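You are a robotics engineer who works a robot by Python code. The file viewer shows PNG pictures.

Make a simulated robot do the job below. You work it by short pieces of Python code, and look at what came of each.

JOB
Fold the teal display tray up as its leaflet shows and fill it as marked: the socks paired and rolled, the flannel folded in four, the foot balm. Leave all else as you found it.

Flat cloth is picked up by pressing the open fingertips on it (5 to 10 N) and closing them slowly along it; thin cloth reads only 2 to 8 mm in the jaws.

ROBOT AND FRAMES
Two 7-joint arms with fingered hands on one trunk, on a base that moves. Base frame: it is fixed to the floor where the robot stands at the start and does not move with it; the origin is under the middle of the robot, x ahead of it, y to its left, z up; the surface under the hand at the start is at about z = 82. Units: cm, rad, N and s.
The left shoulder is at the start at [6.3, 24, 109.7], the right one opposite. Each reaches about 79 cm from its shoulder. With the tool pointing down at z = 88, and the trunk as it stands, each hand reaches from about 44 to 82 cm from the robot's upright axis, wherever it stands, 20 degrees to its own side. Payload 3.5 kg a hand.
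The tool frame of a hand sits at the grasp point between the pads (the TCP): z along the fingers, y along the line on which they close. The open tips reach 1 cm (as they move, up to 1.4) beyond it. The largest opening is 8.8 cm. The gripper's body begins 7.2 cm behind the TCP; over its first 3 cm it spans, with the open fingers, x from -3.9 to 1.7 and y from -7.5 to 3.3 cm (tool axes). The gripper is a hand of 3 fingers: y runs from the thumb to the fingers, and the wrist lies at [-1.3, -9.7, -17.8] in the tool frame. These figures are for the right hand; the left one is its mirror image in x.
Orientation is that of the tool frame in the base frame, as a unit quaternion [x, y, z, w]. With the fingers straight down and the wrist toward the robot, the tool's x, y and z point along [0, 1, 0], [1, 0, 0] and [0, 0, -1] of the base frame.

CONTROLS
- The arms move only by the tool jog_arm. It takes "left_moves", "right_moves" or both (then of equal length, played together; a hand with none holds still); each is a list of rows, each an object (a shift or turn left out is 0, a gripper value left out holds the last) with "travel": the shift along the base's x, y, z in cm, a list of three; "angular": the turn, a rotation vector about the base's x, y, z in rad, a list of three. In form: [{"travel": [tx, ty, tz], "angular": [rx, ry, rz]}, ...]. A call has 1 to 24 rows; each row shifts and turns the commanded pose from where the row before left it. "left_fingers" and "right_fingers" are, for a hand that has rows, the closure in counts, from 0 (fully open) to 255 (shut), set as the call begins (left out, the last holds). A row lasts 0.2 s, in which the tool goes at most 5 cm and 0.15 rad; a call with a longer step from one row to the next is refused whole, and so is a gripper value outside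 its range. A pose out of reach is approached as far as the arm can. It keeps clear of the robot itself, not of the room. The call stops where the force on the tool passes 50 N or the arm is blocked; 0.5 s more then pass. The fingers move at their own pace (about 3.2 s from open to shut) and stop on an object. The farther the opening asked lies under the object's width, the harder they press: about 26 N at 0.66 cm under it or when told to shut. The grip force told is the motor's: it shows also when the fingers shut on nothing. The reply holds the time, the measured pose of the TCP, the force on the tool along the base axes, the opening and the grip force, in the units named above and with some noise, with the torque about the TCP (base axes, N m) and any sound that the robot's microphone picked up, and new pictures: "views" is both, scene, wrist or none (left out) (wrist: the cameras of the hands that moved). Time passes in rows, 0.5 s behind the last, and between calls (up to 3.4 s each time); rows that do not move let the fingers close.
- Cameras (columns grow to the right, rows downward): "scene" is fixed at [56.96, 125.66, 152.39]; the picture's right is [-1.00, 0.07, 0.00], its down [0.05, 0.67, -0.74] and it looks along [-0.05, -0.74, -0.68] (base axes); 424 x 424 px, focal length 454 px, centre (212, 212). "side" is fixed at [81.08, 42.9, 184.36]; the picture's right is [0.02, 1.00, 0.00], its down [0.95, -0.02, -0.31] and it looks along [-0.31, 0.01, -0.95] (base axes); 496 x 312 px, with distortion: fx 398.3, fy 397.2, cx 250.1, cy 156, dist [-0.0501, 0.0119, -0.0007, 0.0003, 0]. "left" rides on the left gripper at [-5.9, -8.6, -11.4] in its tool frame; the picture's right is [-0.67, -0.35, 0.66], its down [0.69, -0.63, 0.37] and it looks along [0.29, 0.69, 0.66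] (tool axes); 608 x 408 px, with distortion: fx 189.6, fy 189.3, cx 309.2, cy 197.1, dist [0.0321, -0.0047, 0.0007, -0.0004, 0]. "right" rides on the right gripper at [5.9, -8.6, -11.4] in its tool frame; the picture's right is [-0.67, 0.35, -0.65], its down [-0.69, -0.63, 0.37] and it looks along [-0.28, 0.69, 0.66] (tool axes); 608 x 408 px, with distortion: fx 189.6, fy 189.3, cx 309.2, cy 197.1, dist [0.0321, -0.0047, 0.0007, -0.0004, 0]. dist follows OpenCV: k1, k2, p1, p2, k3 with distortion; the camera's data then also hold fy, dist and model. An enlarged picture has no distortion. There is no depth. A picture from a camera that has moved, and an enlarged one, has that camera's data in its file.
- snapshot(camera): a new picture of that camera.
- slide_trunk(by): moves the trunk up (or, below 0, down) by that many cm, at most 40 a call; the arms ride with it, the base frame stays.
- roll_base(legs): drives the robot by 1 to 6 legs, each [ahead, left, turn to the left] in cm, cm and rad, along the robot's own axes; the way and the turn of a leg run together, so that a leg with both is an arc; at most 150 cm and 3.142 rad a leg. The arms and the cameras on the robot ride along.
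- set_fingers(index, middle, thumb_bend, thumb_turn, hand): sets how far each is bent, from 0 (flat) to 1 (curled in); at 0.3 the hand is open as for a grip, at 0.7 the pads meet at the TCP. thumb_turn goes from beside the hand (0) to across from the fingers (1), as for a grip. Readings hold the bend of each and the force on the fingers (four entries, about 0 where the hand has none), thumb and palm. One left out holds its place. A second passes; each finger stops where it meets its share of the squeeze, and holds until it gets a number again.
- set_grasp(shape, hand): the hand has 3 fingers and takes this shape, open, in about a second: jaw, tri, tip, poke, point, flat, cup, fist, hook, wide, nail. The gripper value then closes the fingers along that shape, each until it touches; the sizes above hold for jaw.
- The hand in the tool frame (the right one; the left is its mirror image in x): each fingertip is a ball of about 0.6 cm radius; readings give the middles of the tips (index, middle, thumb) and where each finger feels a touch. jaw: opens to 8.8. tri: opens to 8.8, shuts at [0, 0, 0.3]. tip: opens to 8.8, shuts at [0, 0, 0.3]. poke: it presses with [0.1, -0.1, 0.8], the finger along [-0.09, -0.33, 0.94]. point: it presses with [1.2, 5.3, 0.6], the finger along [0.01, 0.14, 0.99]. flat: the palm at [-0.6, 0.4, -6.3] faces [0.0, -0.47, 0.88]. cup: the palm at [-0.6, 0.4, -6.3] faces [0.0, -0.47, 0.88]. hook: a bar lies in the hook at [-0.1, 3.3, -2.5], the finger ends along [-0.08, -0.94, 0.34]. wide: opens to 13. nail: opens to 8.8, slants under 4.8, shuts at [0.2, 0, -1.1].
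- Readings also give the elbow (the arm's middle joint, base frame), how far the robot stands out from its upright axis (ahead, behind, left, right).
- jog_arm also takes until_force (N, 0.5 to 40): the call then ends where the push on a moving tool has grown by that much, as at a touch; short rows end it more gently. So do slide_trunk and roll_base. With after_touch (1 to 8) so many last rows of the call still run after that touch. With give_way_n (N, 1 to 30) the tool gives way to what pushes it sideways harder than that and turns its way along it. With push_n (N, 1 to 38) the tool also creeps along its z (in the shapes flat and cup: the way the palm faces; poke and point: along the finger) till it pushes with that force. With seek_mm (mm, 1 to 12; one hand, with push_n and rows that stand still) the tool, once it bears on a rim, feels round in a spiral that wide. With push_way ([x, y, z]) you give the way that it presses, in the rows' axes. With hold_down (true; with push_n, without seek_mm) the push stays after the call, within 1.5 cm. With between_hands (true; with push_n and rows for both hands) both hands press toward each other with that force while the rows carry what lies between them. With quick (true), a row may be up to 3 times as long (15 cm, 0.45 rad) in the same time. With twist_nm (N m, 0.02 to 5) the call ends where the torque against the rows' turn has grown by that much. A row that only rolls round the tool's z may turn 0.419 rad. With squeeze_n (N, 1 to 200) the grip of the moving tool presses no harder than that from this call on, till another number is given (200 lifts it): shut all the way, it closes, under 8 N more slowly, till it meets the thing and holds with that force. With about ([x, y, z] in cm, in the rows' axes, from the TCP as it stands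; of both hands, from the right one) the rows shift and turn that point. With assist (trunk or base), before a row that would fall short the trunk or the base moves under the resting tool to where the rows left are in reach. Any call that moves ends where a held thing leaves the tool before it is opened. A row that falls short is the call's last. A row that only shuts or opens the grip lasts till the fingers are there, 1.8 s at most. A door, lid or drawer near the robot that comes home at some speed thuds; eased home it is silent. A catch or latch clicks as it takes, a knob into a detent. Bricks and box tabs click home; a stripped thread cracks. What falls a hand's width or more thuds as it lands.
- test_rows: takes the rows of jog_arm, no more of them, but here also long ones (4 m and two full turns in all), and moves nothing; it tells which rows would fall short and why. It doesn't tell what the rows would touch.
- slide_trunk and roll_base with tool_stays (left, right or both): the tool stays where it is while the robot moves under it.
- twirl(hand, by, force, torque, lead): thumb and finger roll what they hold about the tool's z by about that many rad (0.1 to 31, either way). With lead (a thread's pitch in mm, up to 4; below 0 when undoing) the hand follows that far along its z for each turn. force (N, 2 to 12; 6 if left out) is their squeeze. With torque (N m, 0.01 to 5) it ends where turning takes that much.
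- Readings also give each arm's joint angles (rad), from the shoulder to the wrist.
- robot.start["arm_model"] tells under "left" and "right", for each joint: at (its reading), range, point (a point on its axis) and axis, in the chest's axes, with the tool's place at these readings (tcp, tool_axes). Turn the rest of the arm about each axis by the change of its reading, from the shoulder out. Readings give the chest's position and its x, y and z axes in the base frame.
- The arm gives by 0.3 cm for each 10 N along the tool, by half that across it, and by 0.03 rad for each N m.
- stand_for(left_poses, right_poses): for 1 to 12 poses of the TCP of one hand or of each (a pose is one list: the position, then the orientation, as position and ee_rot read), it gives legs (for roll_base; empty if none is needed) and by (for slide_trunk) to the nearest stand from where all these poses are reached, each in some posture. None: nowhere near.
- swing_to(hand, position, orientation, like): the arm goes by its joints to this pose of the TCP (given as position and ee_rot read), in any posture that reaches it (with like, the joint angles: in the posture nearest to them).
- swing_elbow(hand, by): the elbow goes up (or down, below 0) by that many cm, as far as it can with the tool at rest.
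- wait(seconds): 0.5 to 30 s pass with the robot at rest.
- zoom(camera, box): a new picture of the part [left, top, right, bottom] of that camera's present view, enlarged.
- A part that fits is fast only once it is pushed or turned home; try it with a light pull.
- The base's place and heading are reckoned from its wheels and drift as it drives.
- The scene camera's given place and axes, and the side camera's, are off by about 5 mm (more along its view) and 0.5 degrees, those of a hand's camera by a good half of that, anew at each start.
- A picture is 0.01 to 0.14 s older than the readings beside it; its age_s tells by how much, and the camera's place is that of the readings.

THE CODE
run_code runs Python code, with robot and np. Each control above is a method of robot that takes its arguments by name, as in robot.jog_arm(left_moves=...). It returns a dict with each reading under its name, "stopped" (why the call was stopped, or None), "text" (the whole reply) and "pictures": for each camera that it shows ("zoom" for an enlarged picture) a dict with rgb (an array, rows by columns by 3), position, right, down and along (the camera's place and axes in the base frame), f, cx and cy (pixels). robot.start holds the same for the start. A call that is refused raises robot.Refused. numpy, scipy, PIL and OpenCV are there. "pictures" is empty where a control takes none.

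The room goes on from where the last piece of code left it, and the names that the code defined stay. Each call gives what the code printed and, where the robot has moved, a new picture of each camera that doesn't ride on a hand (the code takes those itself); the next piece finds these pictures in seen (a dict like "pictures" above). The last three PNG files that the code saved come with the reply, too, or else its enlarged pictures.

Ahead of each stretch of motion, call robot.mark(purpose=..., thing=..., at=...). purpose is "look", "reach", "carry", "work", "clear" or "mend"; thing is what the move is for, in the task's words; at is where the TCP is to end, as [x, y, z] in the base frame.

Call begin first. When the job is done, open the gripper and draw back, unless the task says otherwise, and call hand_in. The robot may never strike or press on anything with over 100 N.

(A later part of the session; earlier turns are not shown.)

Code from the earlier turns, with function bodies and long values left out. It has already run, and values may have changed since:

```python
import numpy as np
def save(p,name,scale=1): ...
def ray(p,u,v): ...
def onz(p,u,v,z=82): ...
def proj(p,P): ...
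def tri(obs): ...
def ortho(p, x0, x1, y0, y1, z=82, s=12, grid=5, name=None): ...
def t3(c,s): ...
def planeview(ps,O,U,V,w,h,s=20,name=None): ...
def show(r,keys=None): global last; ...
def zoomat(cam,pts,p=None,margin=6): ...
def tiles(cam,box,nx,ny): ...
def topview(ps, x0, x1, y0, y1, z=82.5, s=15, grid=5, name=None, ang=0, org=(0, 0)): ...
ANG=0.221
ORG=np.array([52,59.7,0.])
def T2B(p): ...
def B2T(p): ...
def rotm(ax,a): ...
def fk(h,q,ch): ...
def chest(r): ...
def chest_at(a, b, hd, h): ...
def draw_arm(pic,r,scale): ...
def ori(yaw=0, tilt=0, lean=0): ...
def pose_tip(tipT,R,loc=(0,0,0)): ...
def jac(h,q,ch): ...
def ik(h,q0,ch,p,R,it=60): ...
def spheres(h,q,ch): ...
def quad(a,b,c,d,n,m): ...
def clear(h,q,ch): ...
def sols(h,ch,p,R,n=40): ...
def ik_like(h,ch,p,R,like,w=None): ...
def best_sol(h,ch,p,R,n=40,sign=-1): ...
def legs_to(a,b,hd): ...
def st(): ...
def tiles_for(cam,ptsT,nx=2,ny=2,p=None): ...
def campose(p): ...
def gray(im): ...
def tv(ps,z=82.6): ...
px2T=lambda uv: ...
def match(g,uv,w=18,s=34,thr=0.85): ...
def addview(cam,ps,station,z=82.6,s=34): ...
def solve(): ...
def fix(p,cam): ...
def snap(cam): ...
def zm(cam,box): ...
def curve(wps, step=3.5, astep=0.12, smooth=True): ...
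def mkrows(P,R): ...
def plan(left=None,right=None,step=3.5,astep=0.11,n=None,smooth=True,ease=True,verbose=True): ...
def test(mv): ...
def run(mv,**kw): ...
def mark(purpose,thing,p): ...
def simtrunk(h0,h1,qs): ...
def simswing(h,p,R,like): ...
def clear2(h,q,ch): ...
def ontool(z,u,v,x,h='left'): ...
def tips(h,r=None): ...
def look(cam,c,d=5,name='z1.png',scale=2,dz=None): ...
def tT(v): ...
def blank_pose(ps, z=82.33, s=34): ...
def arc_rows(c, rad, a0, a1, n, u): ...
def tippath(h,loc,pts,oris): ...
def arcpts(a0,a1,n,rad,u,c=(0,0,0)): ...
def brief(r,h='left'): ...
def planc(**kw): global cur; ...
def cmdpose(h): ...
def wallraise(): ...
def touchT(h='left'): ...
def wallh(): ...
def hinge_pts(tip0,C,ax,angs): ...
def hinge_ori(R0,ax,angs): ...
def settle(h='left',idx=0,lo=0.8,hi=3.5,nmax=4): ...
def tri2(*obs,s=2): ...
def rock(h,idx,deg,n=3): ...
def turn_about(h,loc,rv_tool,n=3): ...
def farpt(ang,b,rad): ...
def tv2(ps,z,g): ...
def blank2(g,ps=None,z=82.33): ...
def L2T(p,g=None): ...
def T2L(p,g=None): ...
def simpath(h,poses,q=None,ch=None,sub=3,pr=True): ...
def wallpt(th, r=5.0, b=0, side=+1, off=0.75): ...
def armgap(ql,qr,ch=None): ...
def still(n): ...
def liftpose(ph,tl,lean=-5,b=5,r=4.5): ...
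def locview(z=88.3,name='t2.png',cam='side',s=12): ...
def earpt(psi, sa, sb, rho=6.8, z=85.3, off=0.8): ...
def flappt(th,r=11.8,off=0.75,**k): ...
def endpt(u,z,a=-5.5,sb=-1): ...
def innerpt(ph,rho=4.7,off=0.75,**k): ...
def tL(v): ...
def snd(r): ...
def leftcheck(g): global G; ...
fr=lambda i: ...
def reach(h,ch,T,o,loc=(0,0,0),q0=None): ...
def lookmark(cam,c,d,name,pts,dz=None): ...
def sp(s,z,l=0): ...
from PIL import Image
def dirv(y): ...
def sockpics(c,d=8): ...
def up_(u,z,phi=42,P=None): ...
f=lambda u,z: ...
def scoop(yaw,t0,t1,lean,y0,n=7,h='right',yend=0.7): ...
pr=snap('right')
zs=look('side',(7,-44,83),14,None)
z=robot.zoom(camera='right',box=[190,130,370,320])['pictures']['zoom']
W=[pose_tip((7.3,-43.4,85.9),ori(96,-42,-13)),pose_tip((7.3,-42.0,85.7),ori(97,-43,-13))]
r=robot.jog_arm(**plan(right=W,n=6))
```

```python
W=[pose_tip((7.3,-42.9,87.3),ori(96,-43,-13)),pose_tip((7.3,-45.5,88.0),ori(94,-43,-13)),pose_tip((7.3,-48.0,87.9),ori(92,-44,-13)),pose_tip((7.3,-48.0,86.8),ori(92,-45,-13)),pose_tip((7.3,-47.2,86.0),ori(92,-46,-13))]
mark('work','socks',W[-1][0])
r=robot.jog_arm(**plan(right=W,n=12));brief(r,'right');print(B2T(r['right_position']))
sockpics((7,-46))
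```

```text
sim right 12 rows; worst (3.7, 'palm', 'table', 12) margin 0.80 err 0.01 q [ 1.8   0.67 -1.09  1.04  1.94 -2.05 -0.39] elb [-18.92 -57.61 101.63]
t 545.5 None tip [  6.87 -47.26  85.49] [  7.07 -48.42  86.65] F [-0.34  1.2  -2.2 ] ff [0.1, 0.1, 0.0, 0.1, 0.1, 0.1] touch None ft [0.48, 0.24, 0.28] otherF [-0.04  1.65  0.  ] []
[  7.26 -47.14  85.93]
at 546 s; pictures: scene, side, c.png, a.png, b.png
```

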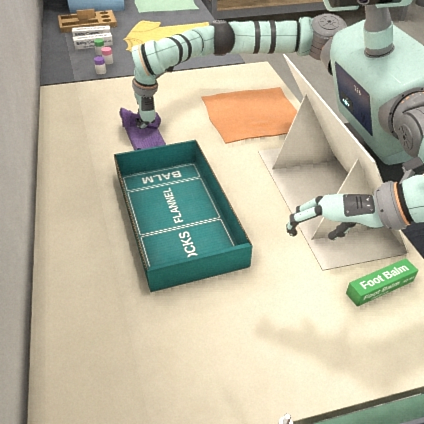

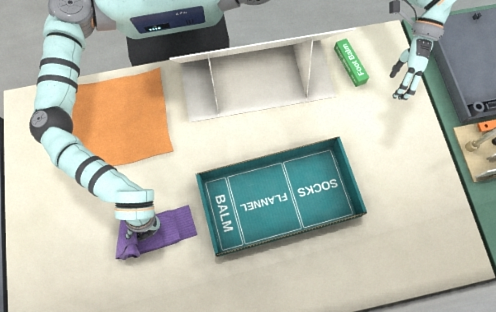

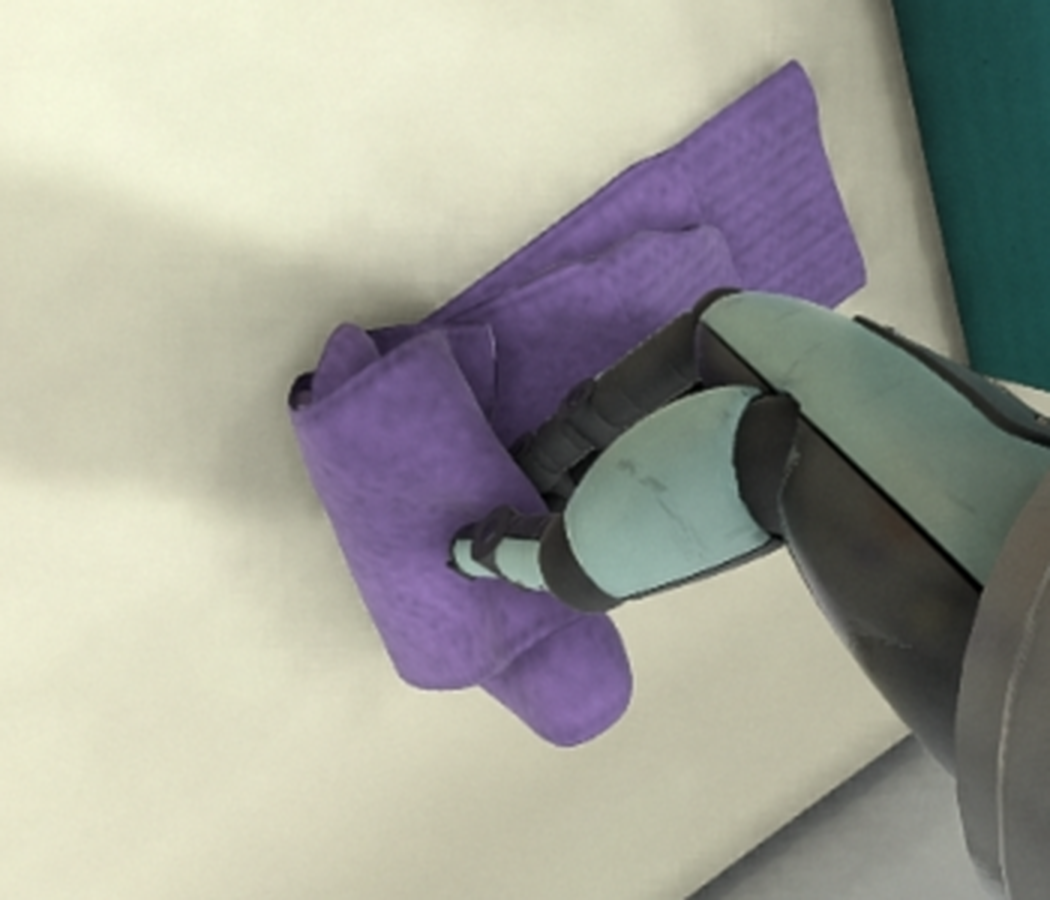

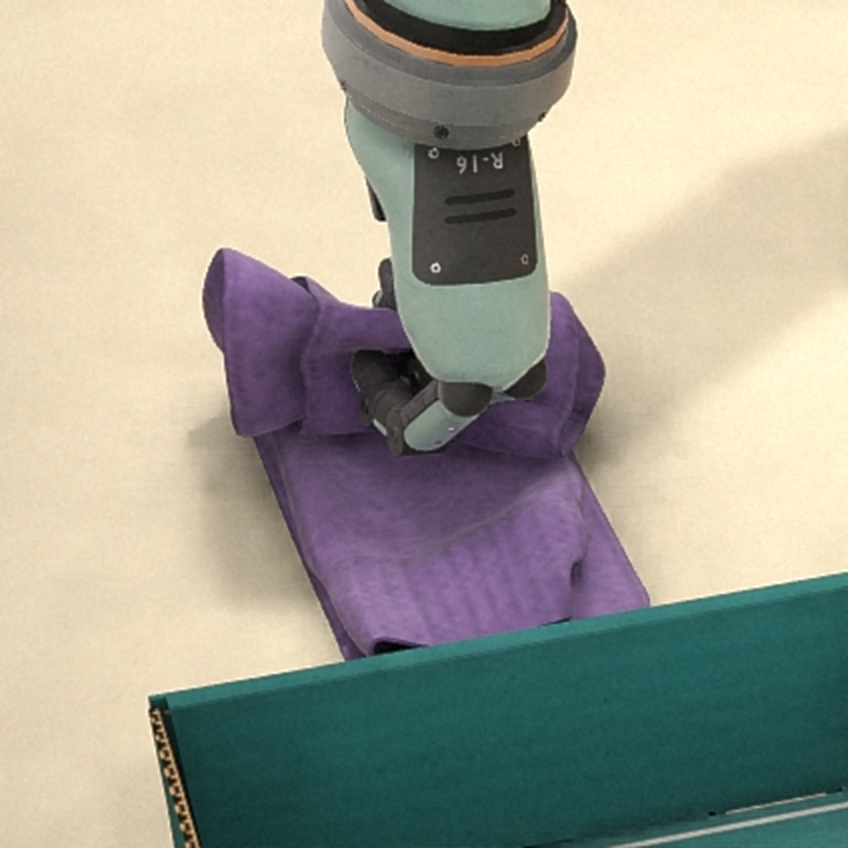

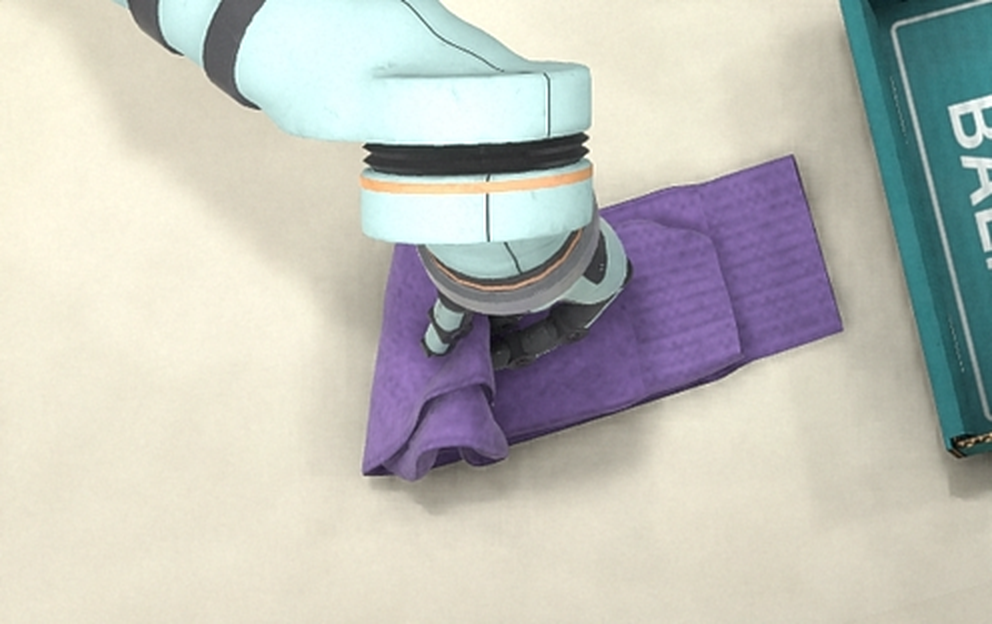

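```python
P1=B2T(last['right_position']);P1[2]=0
f=lambda u,z:up_(u,z,94,P1)
W=[pose_tip(f(1.0,86.3),ori(92,-38,-13)),pose_tip(f(3.0,86.3),ori(92,-25,-13)),pose_tip(f(5.2,86.6),ori(92,-15,-13)),pose_tip(f(5.6,89.8),ori(91,-8,-13)),pose_tip(f(2.0,92),ori(88,4,-13)),pose_tip((7.3,-50.0,90.8),ori(85,14,-13))]
mark('reach','socks',W[-1][0])
r=robot.jog_arm(**plan(right=W,n=20),right_fingers=140);brief(r,'right');print(B2T(r['right_position']))
sockpics((7,-46))
```

```text
sim right 20 rows; worst (3.9, 'palm', 'table', 1) margin 0.49 err 0.02 q [ 1.47  0.92 -0.52  1.04  2.37 -1.67 -0.71] elb [-23.58 -67.63  96.78]
t 551.0 None tip [  7.11 -47.34  91.05] [  7.25 -52.62  89.97] F [-1.13  0.46 -1.9 ] ff [0.0, 0.0, 0.0, 0.0, 0.1, 0.1] touch None ft [0.56, 2.64, 0.31] otherF [0.28 1.68 0.2 ] []
[  7.36 -50.04  90.83]
at 551 s; pictures: scene, side, c.png, a.png, b.png
```

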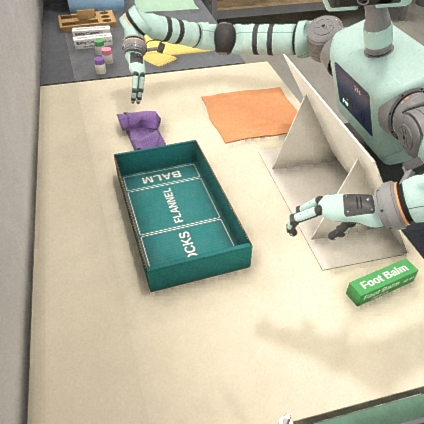

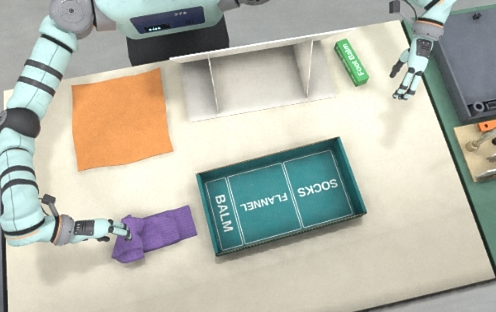

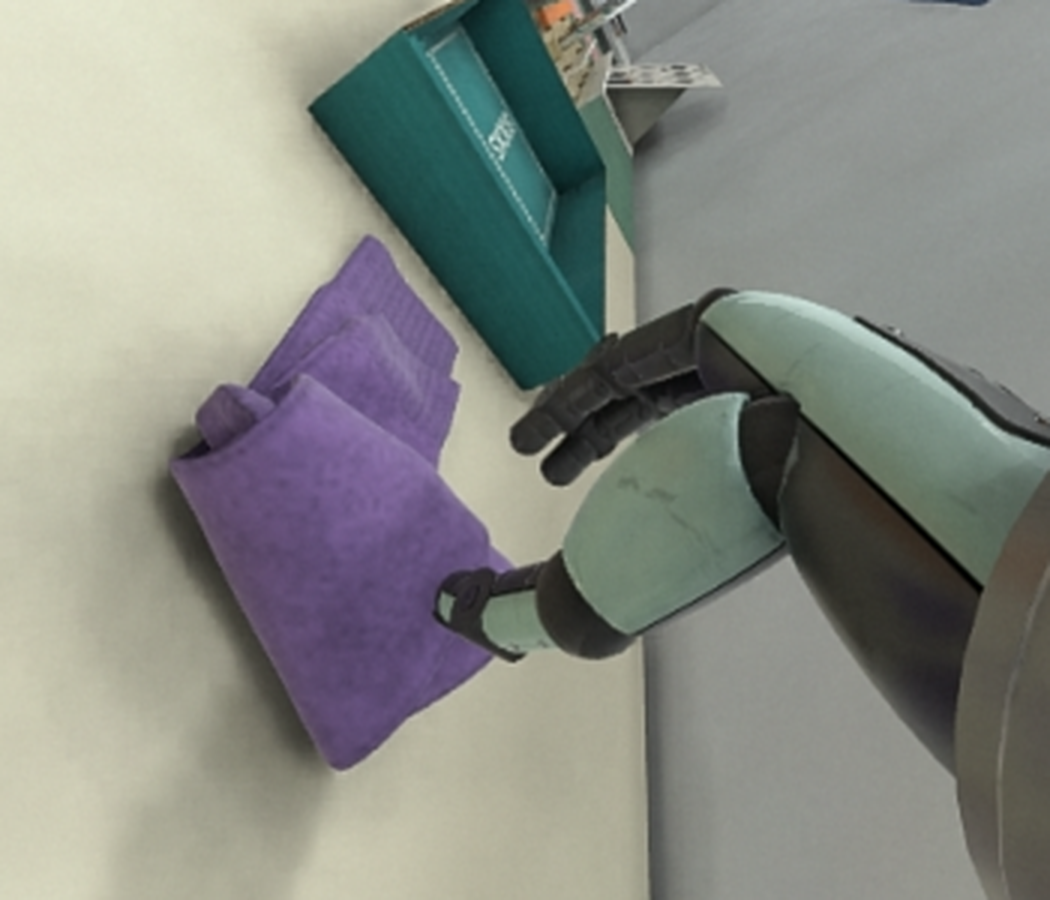

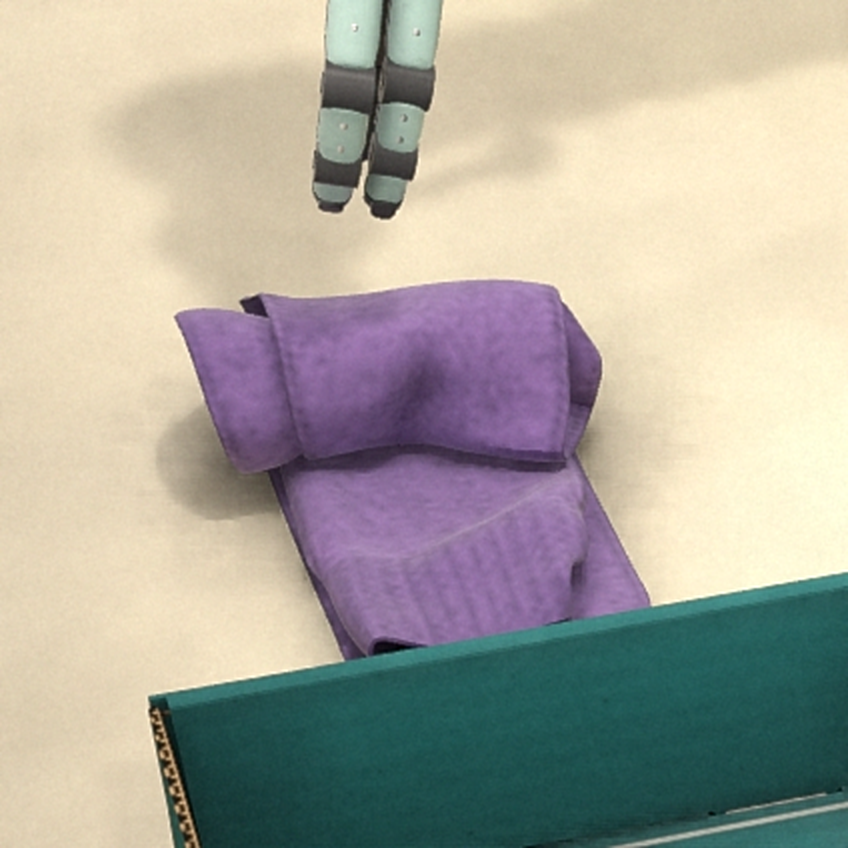

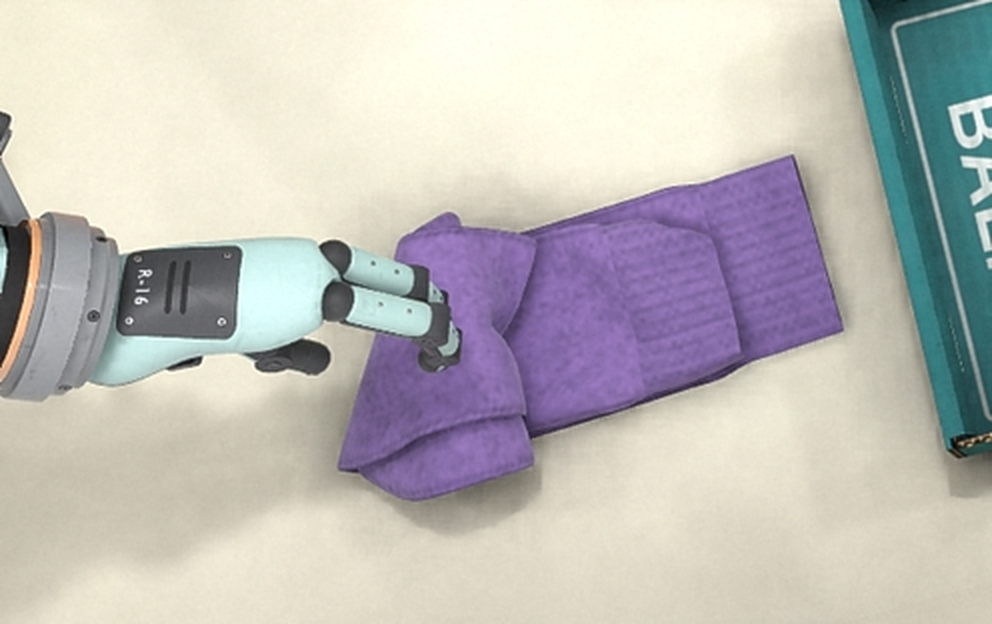

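```python
pr=snap('right')
topview([pr],-2,20,-58,-28,z=83.5,s=30,grid=2,name='b.png',ang=ANG,org=ORG)
zs=look('side',(7,-44,83),14,None)
topview([zs],-2,20,-58,-28,z=84.5,s=30,grid=2,name='a.png',ang=ANG,org=ORG)
zsc=look('scene',(7,-46,84.5),8,None);zsi=look('side',(7,-46,83),10,None)
print(tri2((zsc,565,460),(zsi,535,236)), tri2((zsc,245,303),(zsi,338,468)), tri2((zsc,178,316),(zsi,405,498)),tri2((zsc,245,470),(zsi,532,465)))
```

```text
(array([  3.27, -44.75,  83.23]), [0.07, 0.07]) (array([ 11.14, -54.05,  84.36]), [0.0, 0.0]) (array([ 13.27, -50.99,  86.04]), [0.05, 0.05]) (array([ 12.6 , -46.34,  83.46]), [0.23, 0.23])
at 551 s; pictures: b.png, a.png
```

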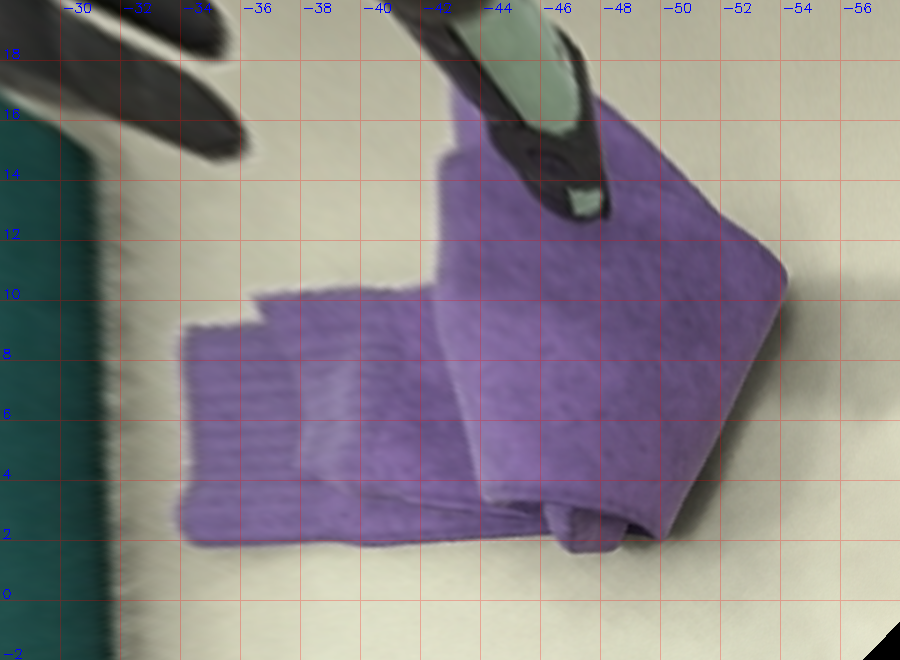

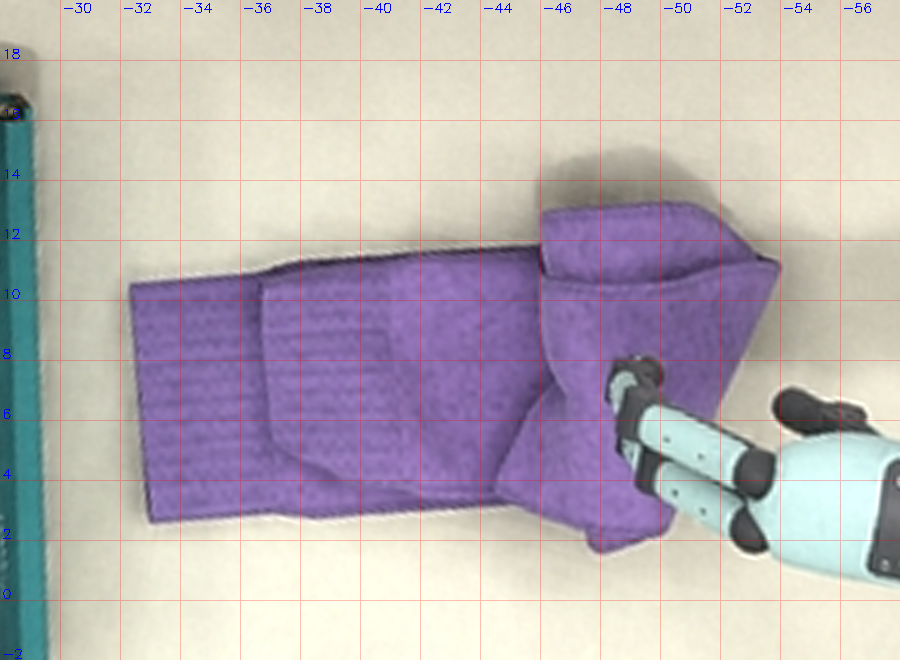

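```python
E=np.array([7.0,-52.3,0]);d=dirv(74)
Pg=E+d*(-1.35+2.6*np.cos(np.radians(15)))
for ln in (0,-3,-6):
    plan(right=[pose_tip(Pg+[0,0,86.8],ori(74,15,ln)),pose_tip(Pg+[0,0,84.0],ori(74,15,ln)),pose_tip(Pg+1.8*d+[0,0,84.2],ori(74,26,ln))])
```

```text
sim right 5 rows; worst (4.6, 'upper', 'table', 5) margin 0.39 err 0.00 q [ 1.34  0.84 -0.49  0.89  2.48 -1.57 -0.76] elb [-23.95 -66.71  92.5 ]
 sim right 5 rows; worst (4.0, 'upper', 'table', 5) margin 0.44 err 0.00 q [ 1.3   0.86 -0.47  0.98  2.42 -1.49 -0.78] elb [-24.73 -67.55  91.86]
 sim right 5 rows; worst (3.4, 'upper', 'table', 5) margin 0.49 err 0.00 q [ 1.26  0.87 -0.45  1.06  2.37 -1.42 -0.79] elb [-25.46 -68.28  91.27]
at 551 s; pictures: none, as the robot has not moved
```

```python
W=[pose_tip(Pg+[0,0,87.3],ori(75,15,-5)),pose_tip(Pg+[0,0,84.7],ori(74,16,-3))]
mark('reach','socks',T2B(Pg+[0,0,84.0]))
r=robot.jog_arm(**plan(right=W,n=6));brief(r,'right')
r=robot.jog_arm(right_moves=[{'travel':[0,0,-0.17]} for _ in range(9)],until_force=5);brief(r,'right')
print(B2T(r['right_position']))
sockpics((7,-49))
```

```text
sim right 6 rows; worst (5.9, 'palm', 'table', 6) margin 0.48 err 0.02 q [ 1.37  0.91 -0.55  1.    2.36 -1.57 -0.66] elb [-24.36 -68.07  94.16]
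t 552.8 None tip [  7.52 -48.53  85.18] [  6.66 -53.66  83.8 ] F [ 0.53  0.09 -0.9 ] ff [0.1, 0.0, 0.1, 0.0, 0.0, 0.0] touch None ft [0.56, 2.64, 0.31] otherF [0.   1.84 0.1 ] []
t 555.0 stopped in row 8 (right hand): the force on the tool changed by as much as was asked; the commanded pose now lies on the row's line, as far along as the tool got tip [  7.51 -48.47  84.22] [  6.63 -53.59  82.91] F [0.  0.  1.8] ff [0.0, 0.0, 0.0, 0.1, 0.1, 0.0] touch None ft [0.52, 2.66, 0.39] otherF [-0.55  1.66  0.4 ] []
[  7.25 -51.17  83.87]
at 555 s; pictures: scene, side, c.png, a.png, b.png
```

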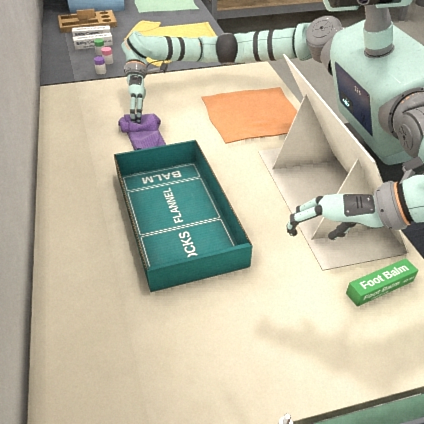

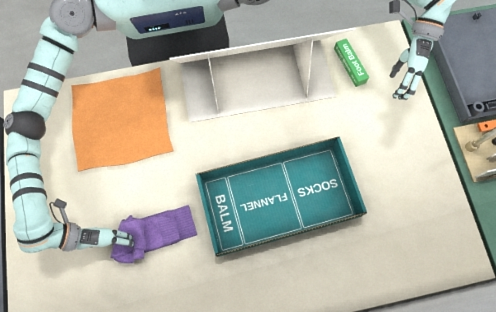

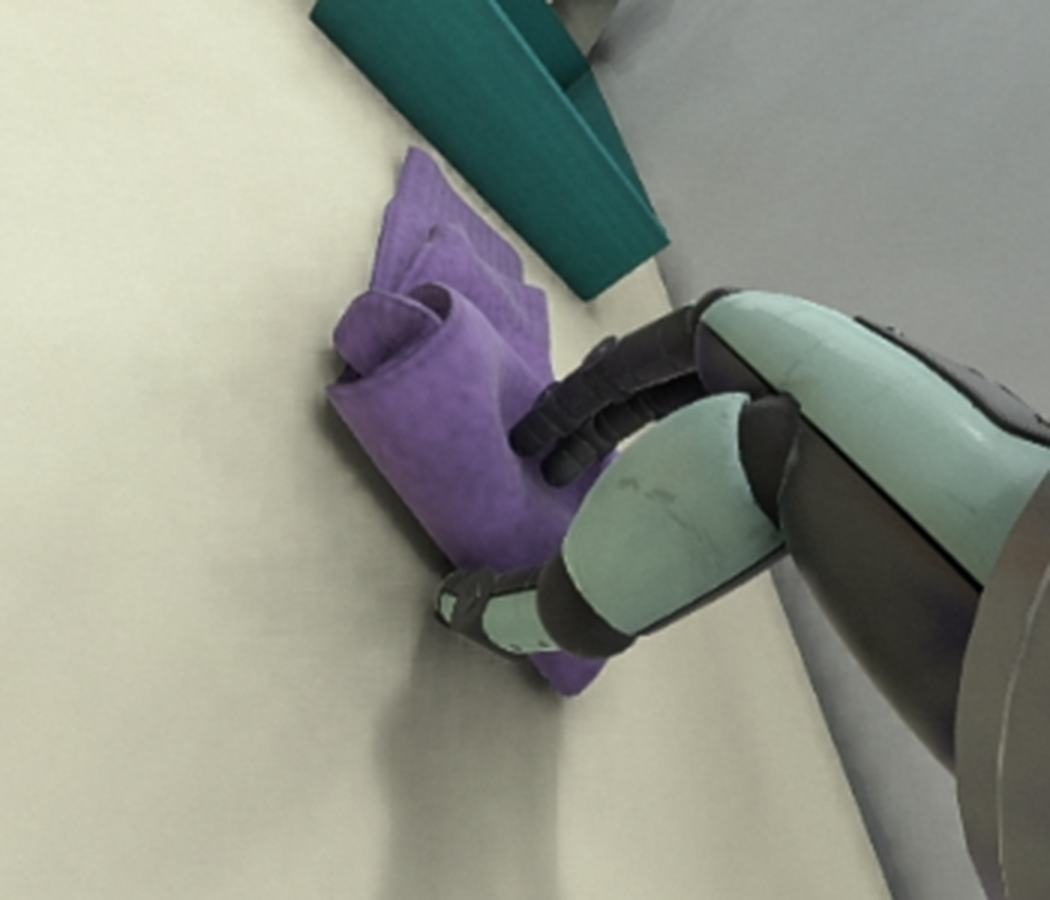

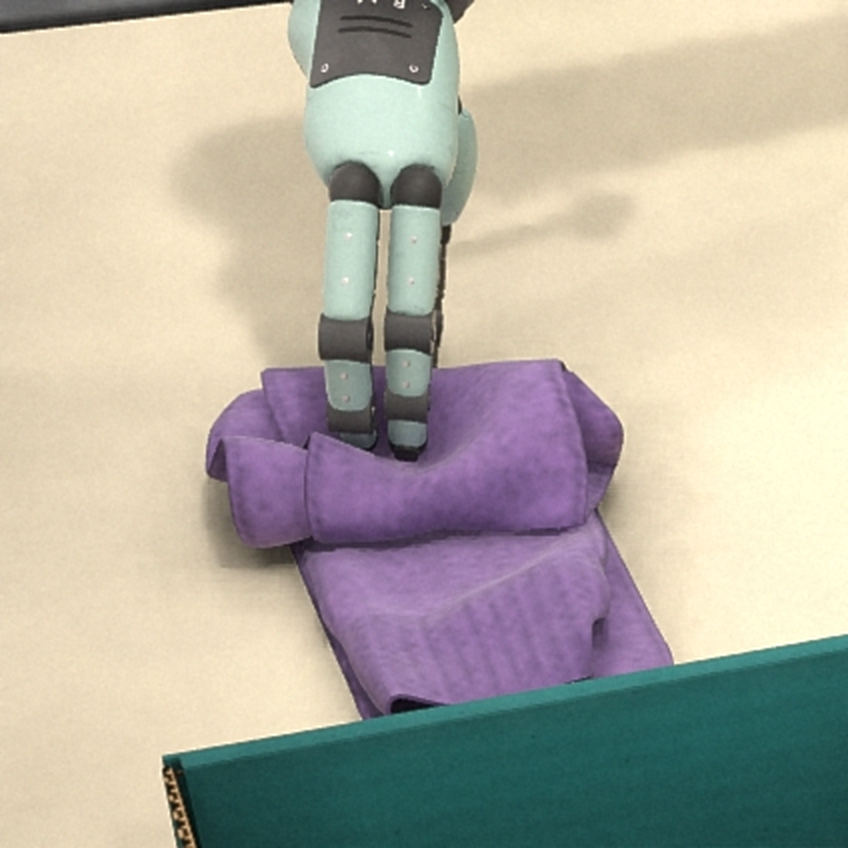

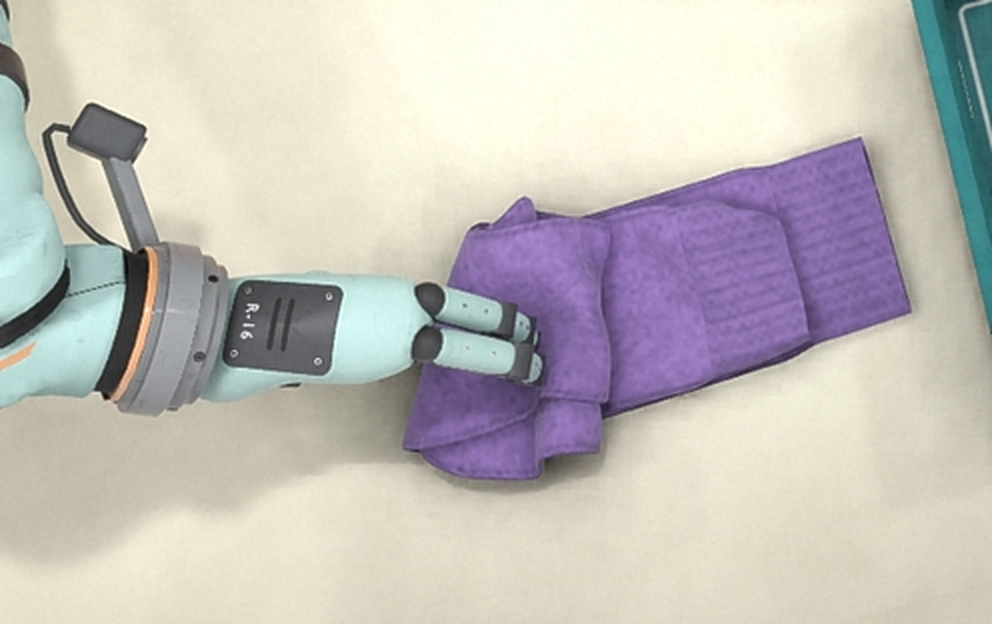

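```python
rows,pe=scoop(74,16,26,-3,2.66,n=8)
mark('work','socks',pe)
r=robot.jog_arm(right_moves=rows+still(2),right_fingers=255,push_n=5);brief(r,'right');print(B2T(r['right_position']),r['right_grip_width'])
P0=B2T(last['right_position']);P0[2]=0
W=[pose_tip(up_(0.3,86.0,92),ori(77,17,-5)),pose_tip(up_(1.4,88.0,94),ori(83,0,-9)),pose_tip(up_(3.2,88.9,95),ori(91,-20,-12))]
mark('work','socks',T2B(up_(6.5,86.3,95)))
r=robot.jog_arm(**plan(right=W,n=10));brief(r,'right');print(B2T(r['right_position']))
sockpics((7,-45))
```

```text
(0.0, 0.5, 0.98, (3.2, 'upper', 'table'))
t 557.6 None tip [  7.59 -48.45  84.1 ] [  7.62 -50.28  83.24] F [ 1.58 -2.1   3.7 ] ff [0.0, 0.0, 0.0, 0.0, 0.0, 0.1] touch None ft [0.5, 0.76, 0.3] otherF [-0.77  1.61  0.6 ] []
[  7.83 -49.38  84.05] 0.42
 sim right 10 rows; worst (4.7, 'upper', 'table', 1) margin 0.48 err 0.00 q [ 1.74  0.76 -0.86  0.99  2.13 -1.91 -0.52] elb [-19.92 -60.88 101.35]
t 560.1 None tip [  7.13 -45.84  88.11] [  7.56 -47.48  88.86] F [-0.96  0.73 -2.2 ] ff [0.0, 0.0, 0.0, 0.0, 0.0, 0.1] touch None ft [0.51, 0.49, 0.35] otherF [-0.57  1.56  0.5 ] []
[  7.56 -46.14  88.7 ]
at 561 s; pictures: scene, side, c.png, a.png, b.png
```

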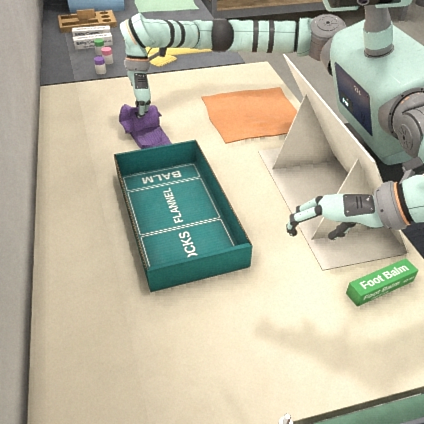

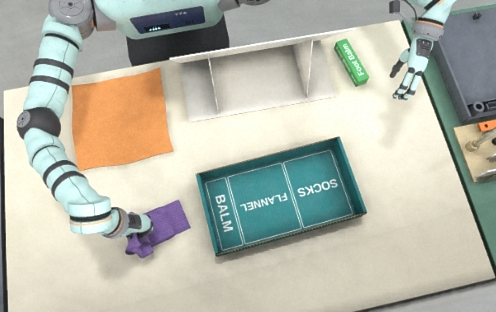

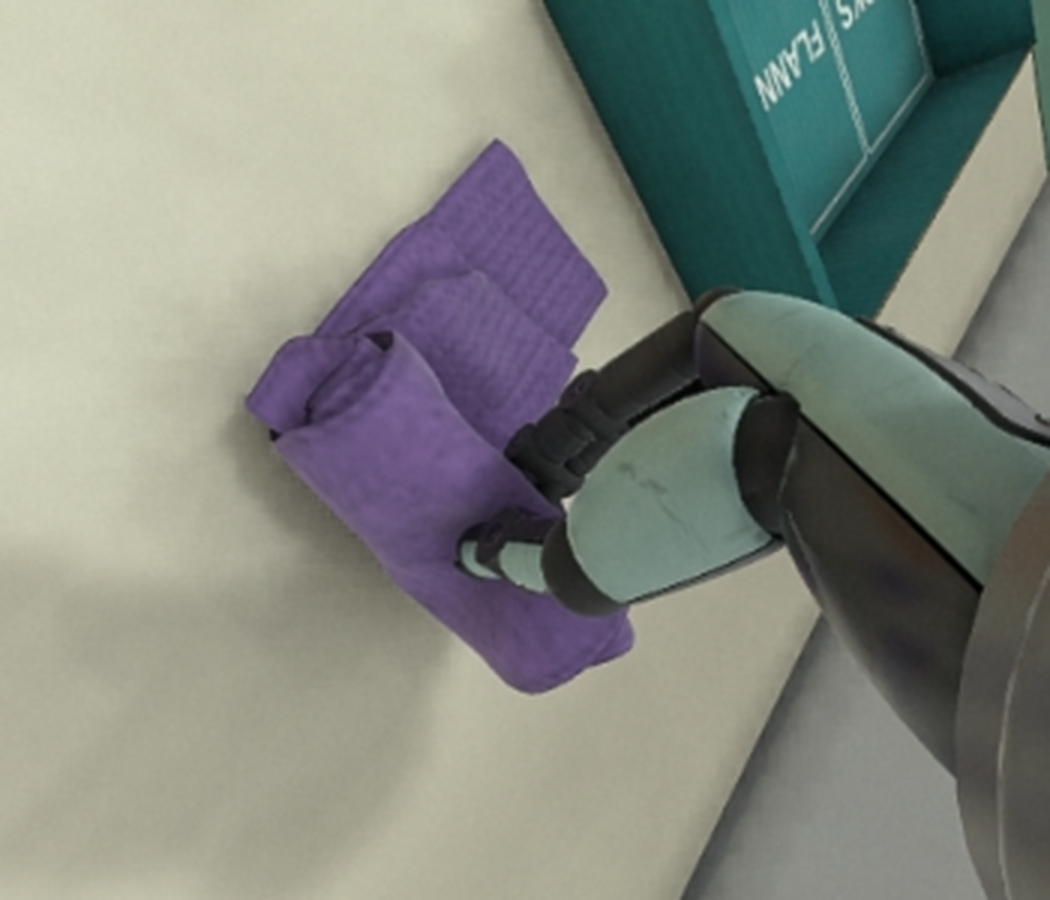

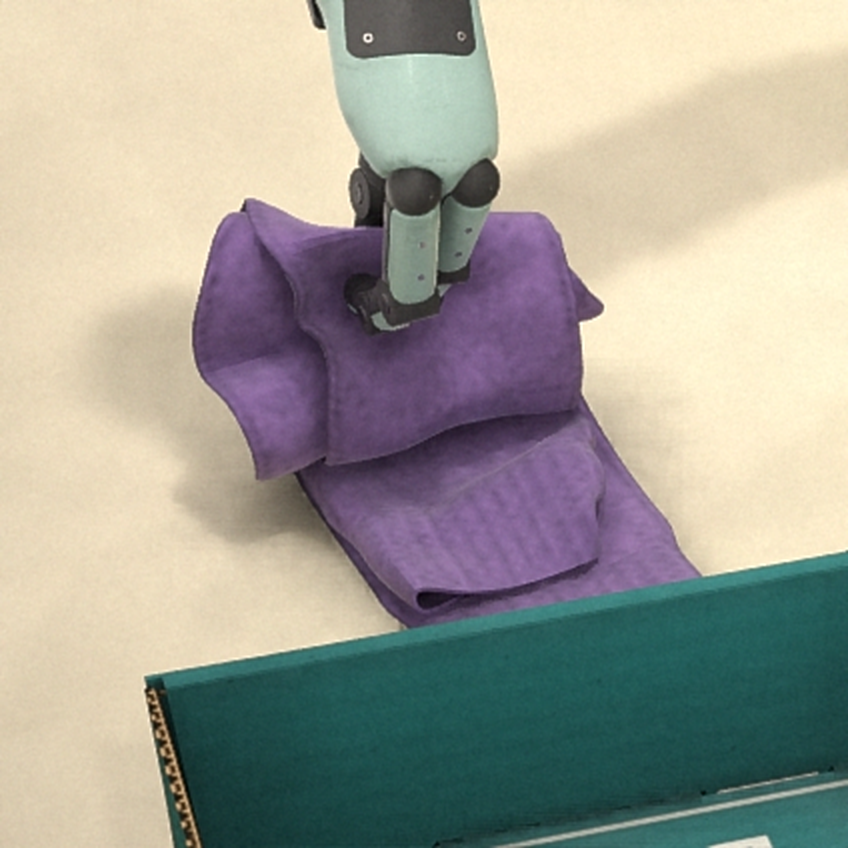

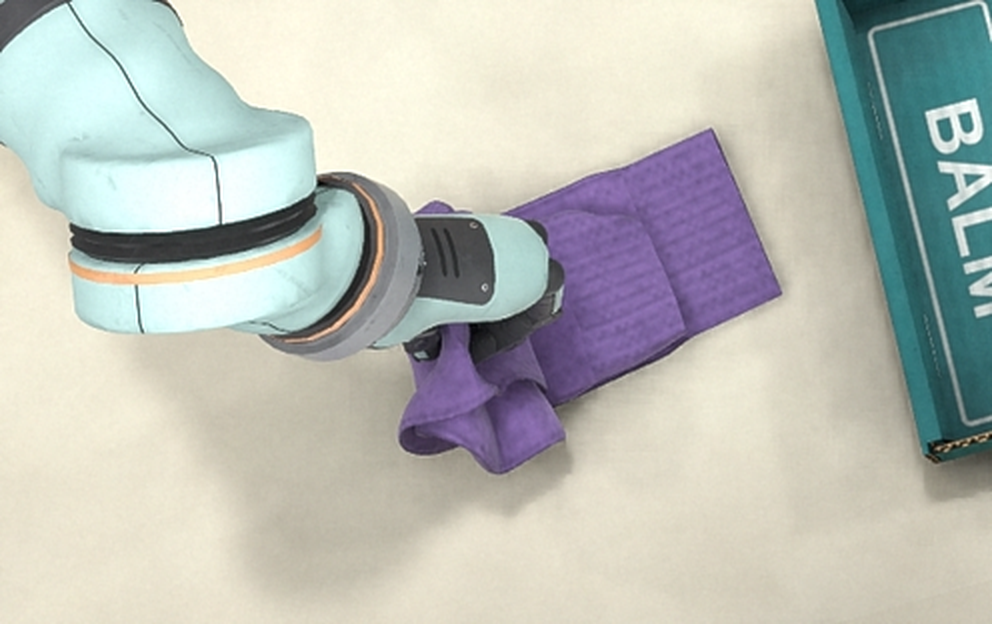

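```python
W=[pose_tip((7.3,-45.3,88.8),ori(92,-35,-13)),pose_tip((7.0,-44.3,88.0),ori(93,-46,-13)),pose_tip((6.7,-42.9,86.7),ori(93,-48,-13))]
mark('work','socks',W[-1][0])
r=robot.jog_arm(**plan(right=W,n=9));brief(r,'right');print(B2T(r['right_position']))
sockpics((7,-43))
```

```text
sim right 9 rows; worst (4.2, 'palm', 'table', 9) margin 0.76 err 0.00 q [ 1.85  0.57 -1.11  1.    1.95 -2.1  -0.31] elb [-18.34 -54.42 102.07]
t 563.8 None tip [  6.27 -43.    86.1 ] [  6.68 -44.15  87.27] F [ 0.02  1.02 -2.7 ] ff [0.0, 0.0, 0.0, 0.1, 0.1, 0.1] touch None ft [0.49, 0.27, 0.35] otherF [-0.18  1.48  0.2 ] []
[  6.66 -42.83  86.6 ]
at 565 s; pictures: scene, side, c.png, a.png, b.png
```

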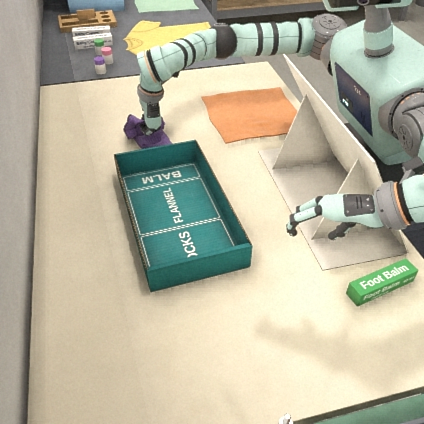

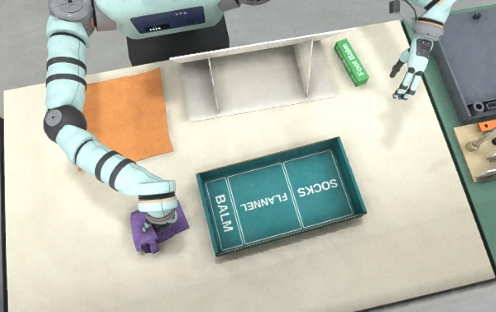

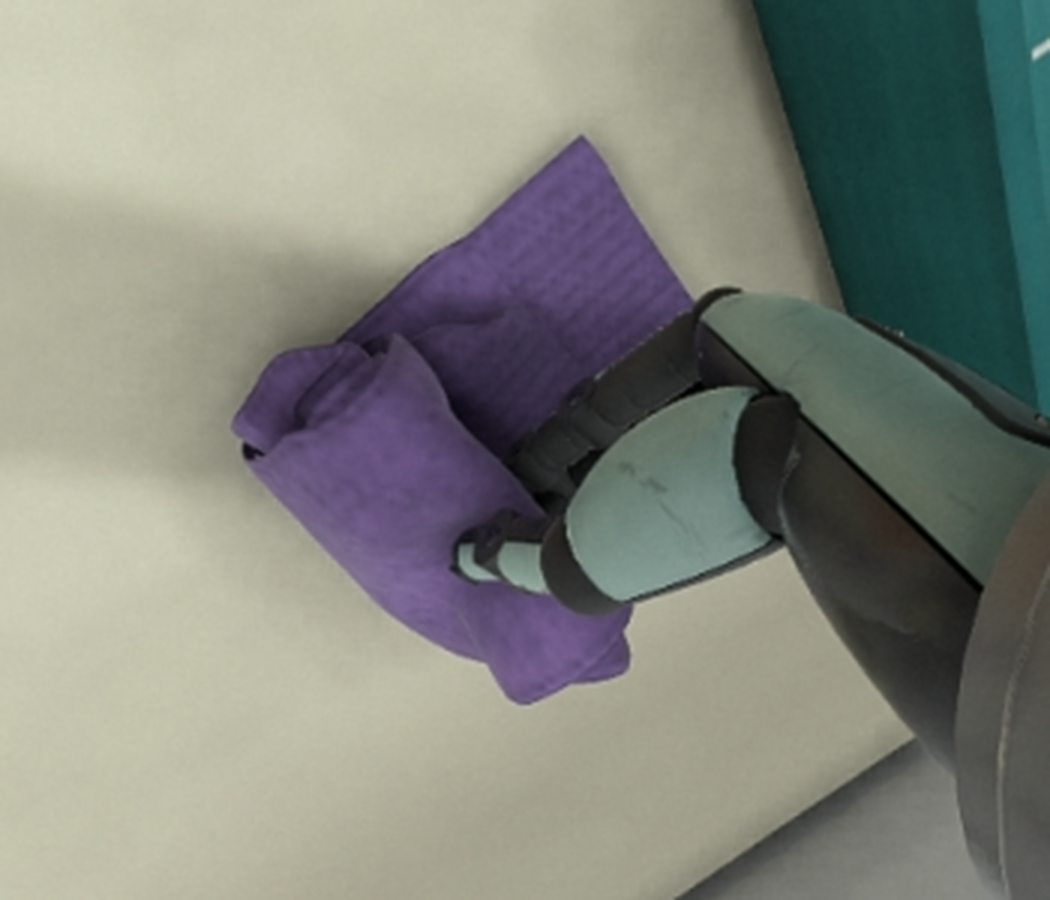

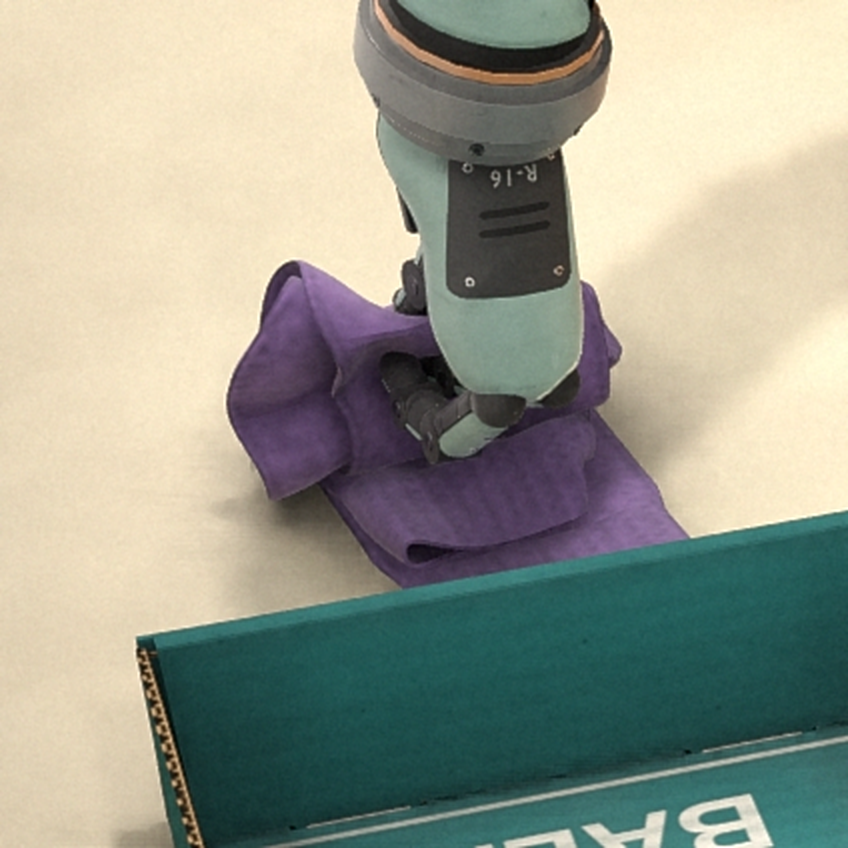

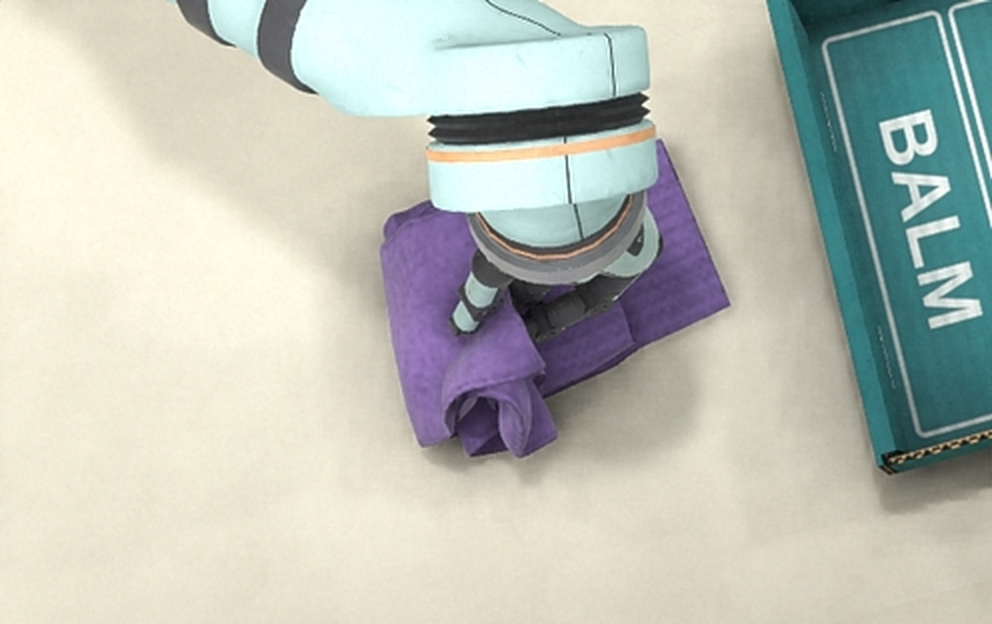

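```python
P1=B2T(last['right_position']);P1[2]=0
f=lambda u,z:up_(u,z,100,P1)
W=[pose_tip(f(1.0,86.9),ori(95,-39,-13)),pose_tip(f(3.0,86.8),ori(97,-25,-13)),pose_tip(f(5.2,87.0),ori(98,-15,-13)),pose_tip(f(5.6,90.2),ori(98,-8,-13)),pose_tip(f(2.0,92.4),ori(96,4,-13)),pose_tip((6.5,-45.3,91.2),ori(94,14,-12))]
mark('reach','socks',W[-1][0])
r=robot.jog_arm(**plan(right=W,n=20),right_fingers=130);brief(r,'right');print(B2T(r['right_position']))
sockpics((6,-43))
```

```text
sim right 20 rows; worst (4.4, 'palm', 'table', 1) margin 0.43 err 0.01 q [ 1.54  0.81 -0.53  0.97  2.43 -1.81 -0.71] elb [-21.64 -64.44  97.07]
t 569.6 None tip [  5.83 -42.51  91.45] [  6.73 -47.97  90.25] F [-1.01  0.53 -2.5 ] ff [0.0, 0.0, 0.0, 0.1, 0.1, 0.0] touch None ft [0.54, 2.85, 0.38] otherF [-0.32  1.3   0.1 ] []
[  6.49 -45.35  91.24]
at 570 s; pictures: scene, side, c.png, a.png, b.png
```

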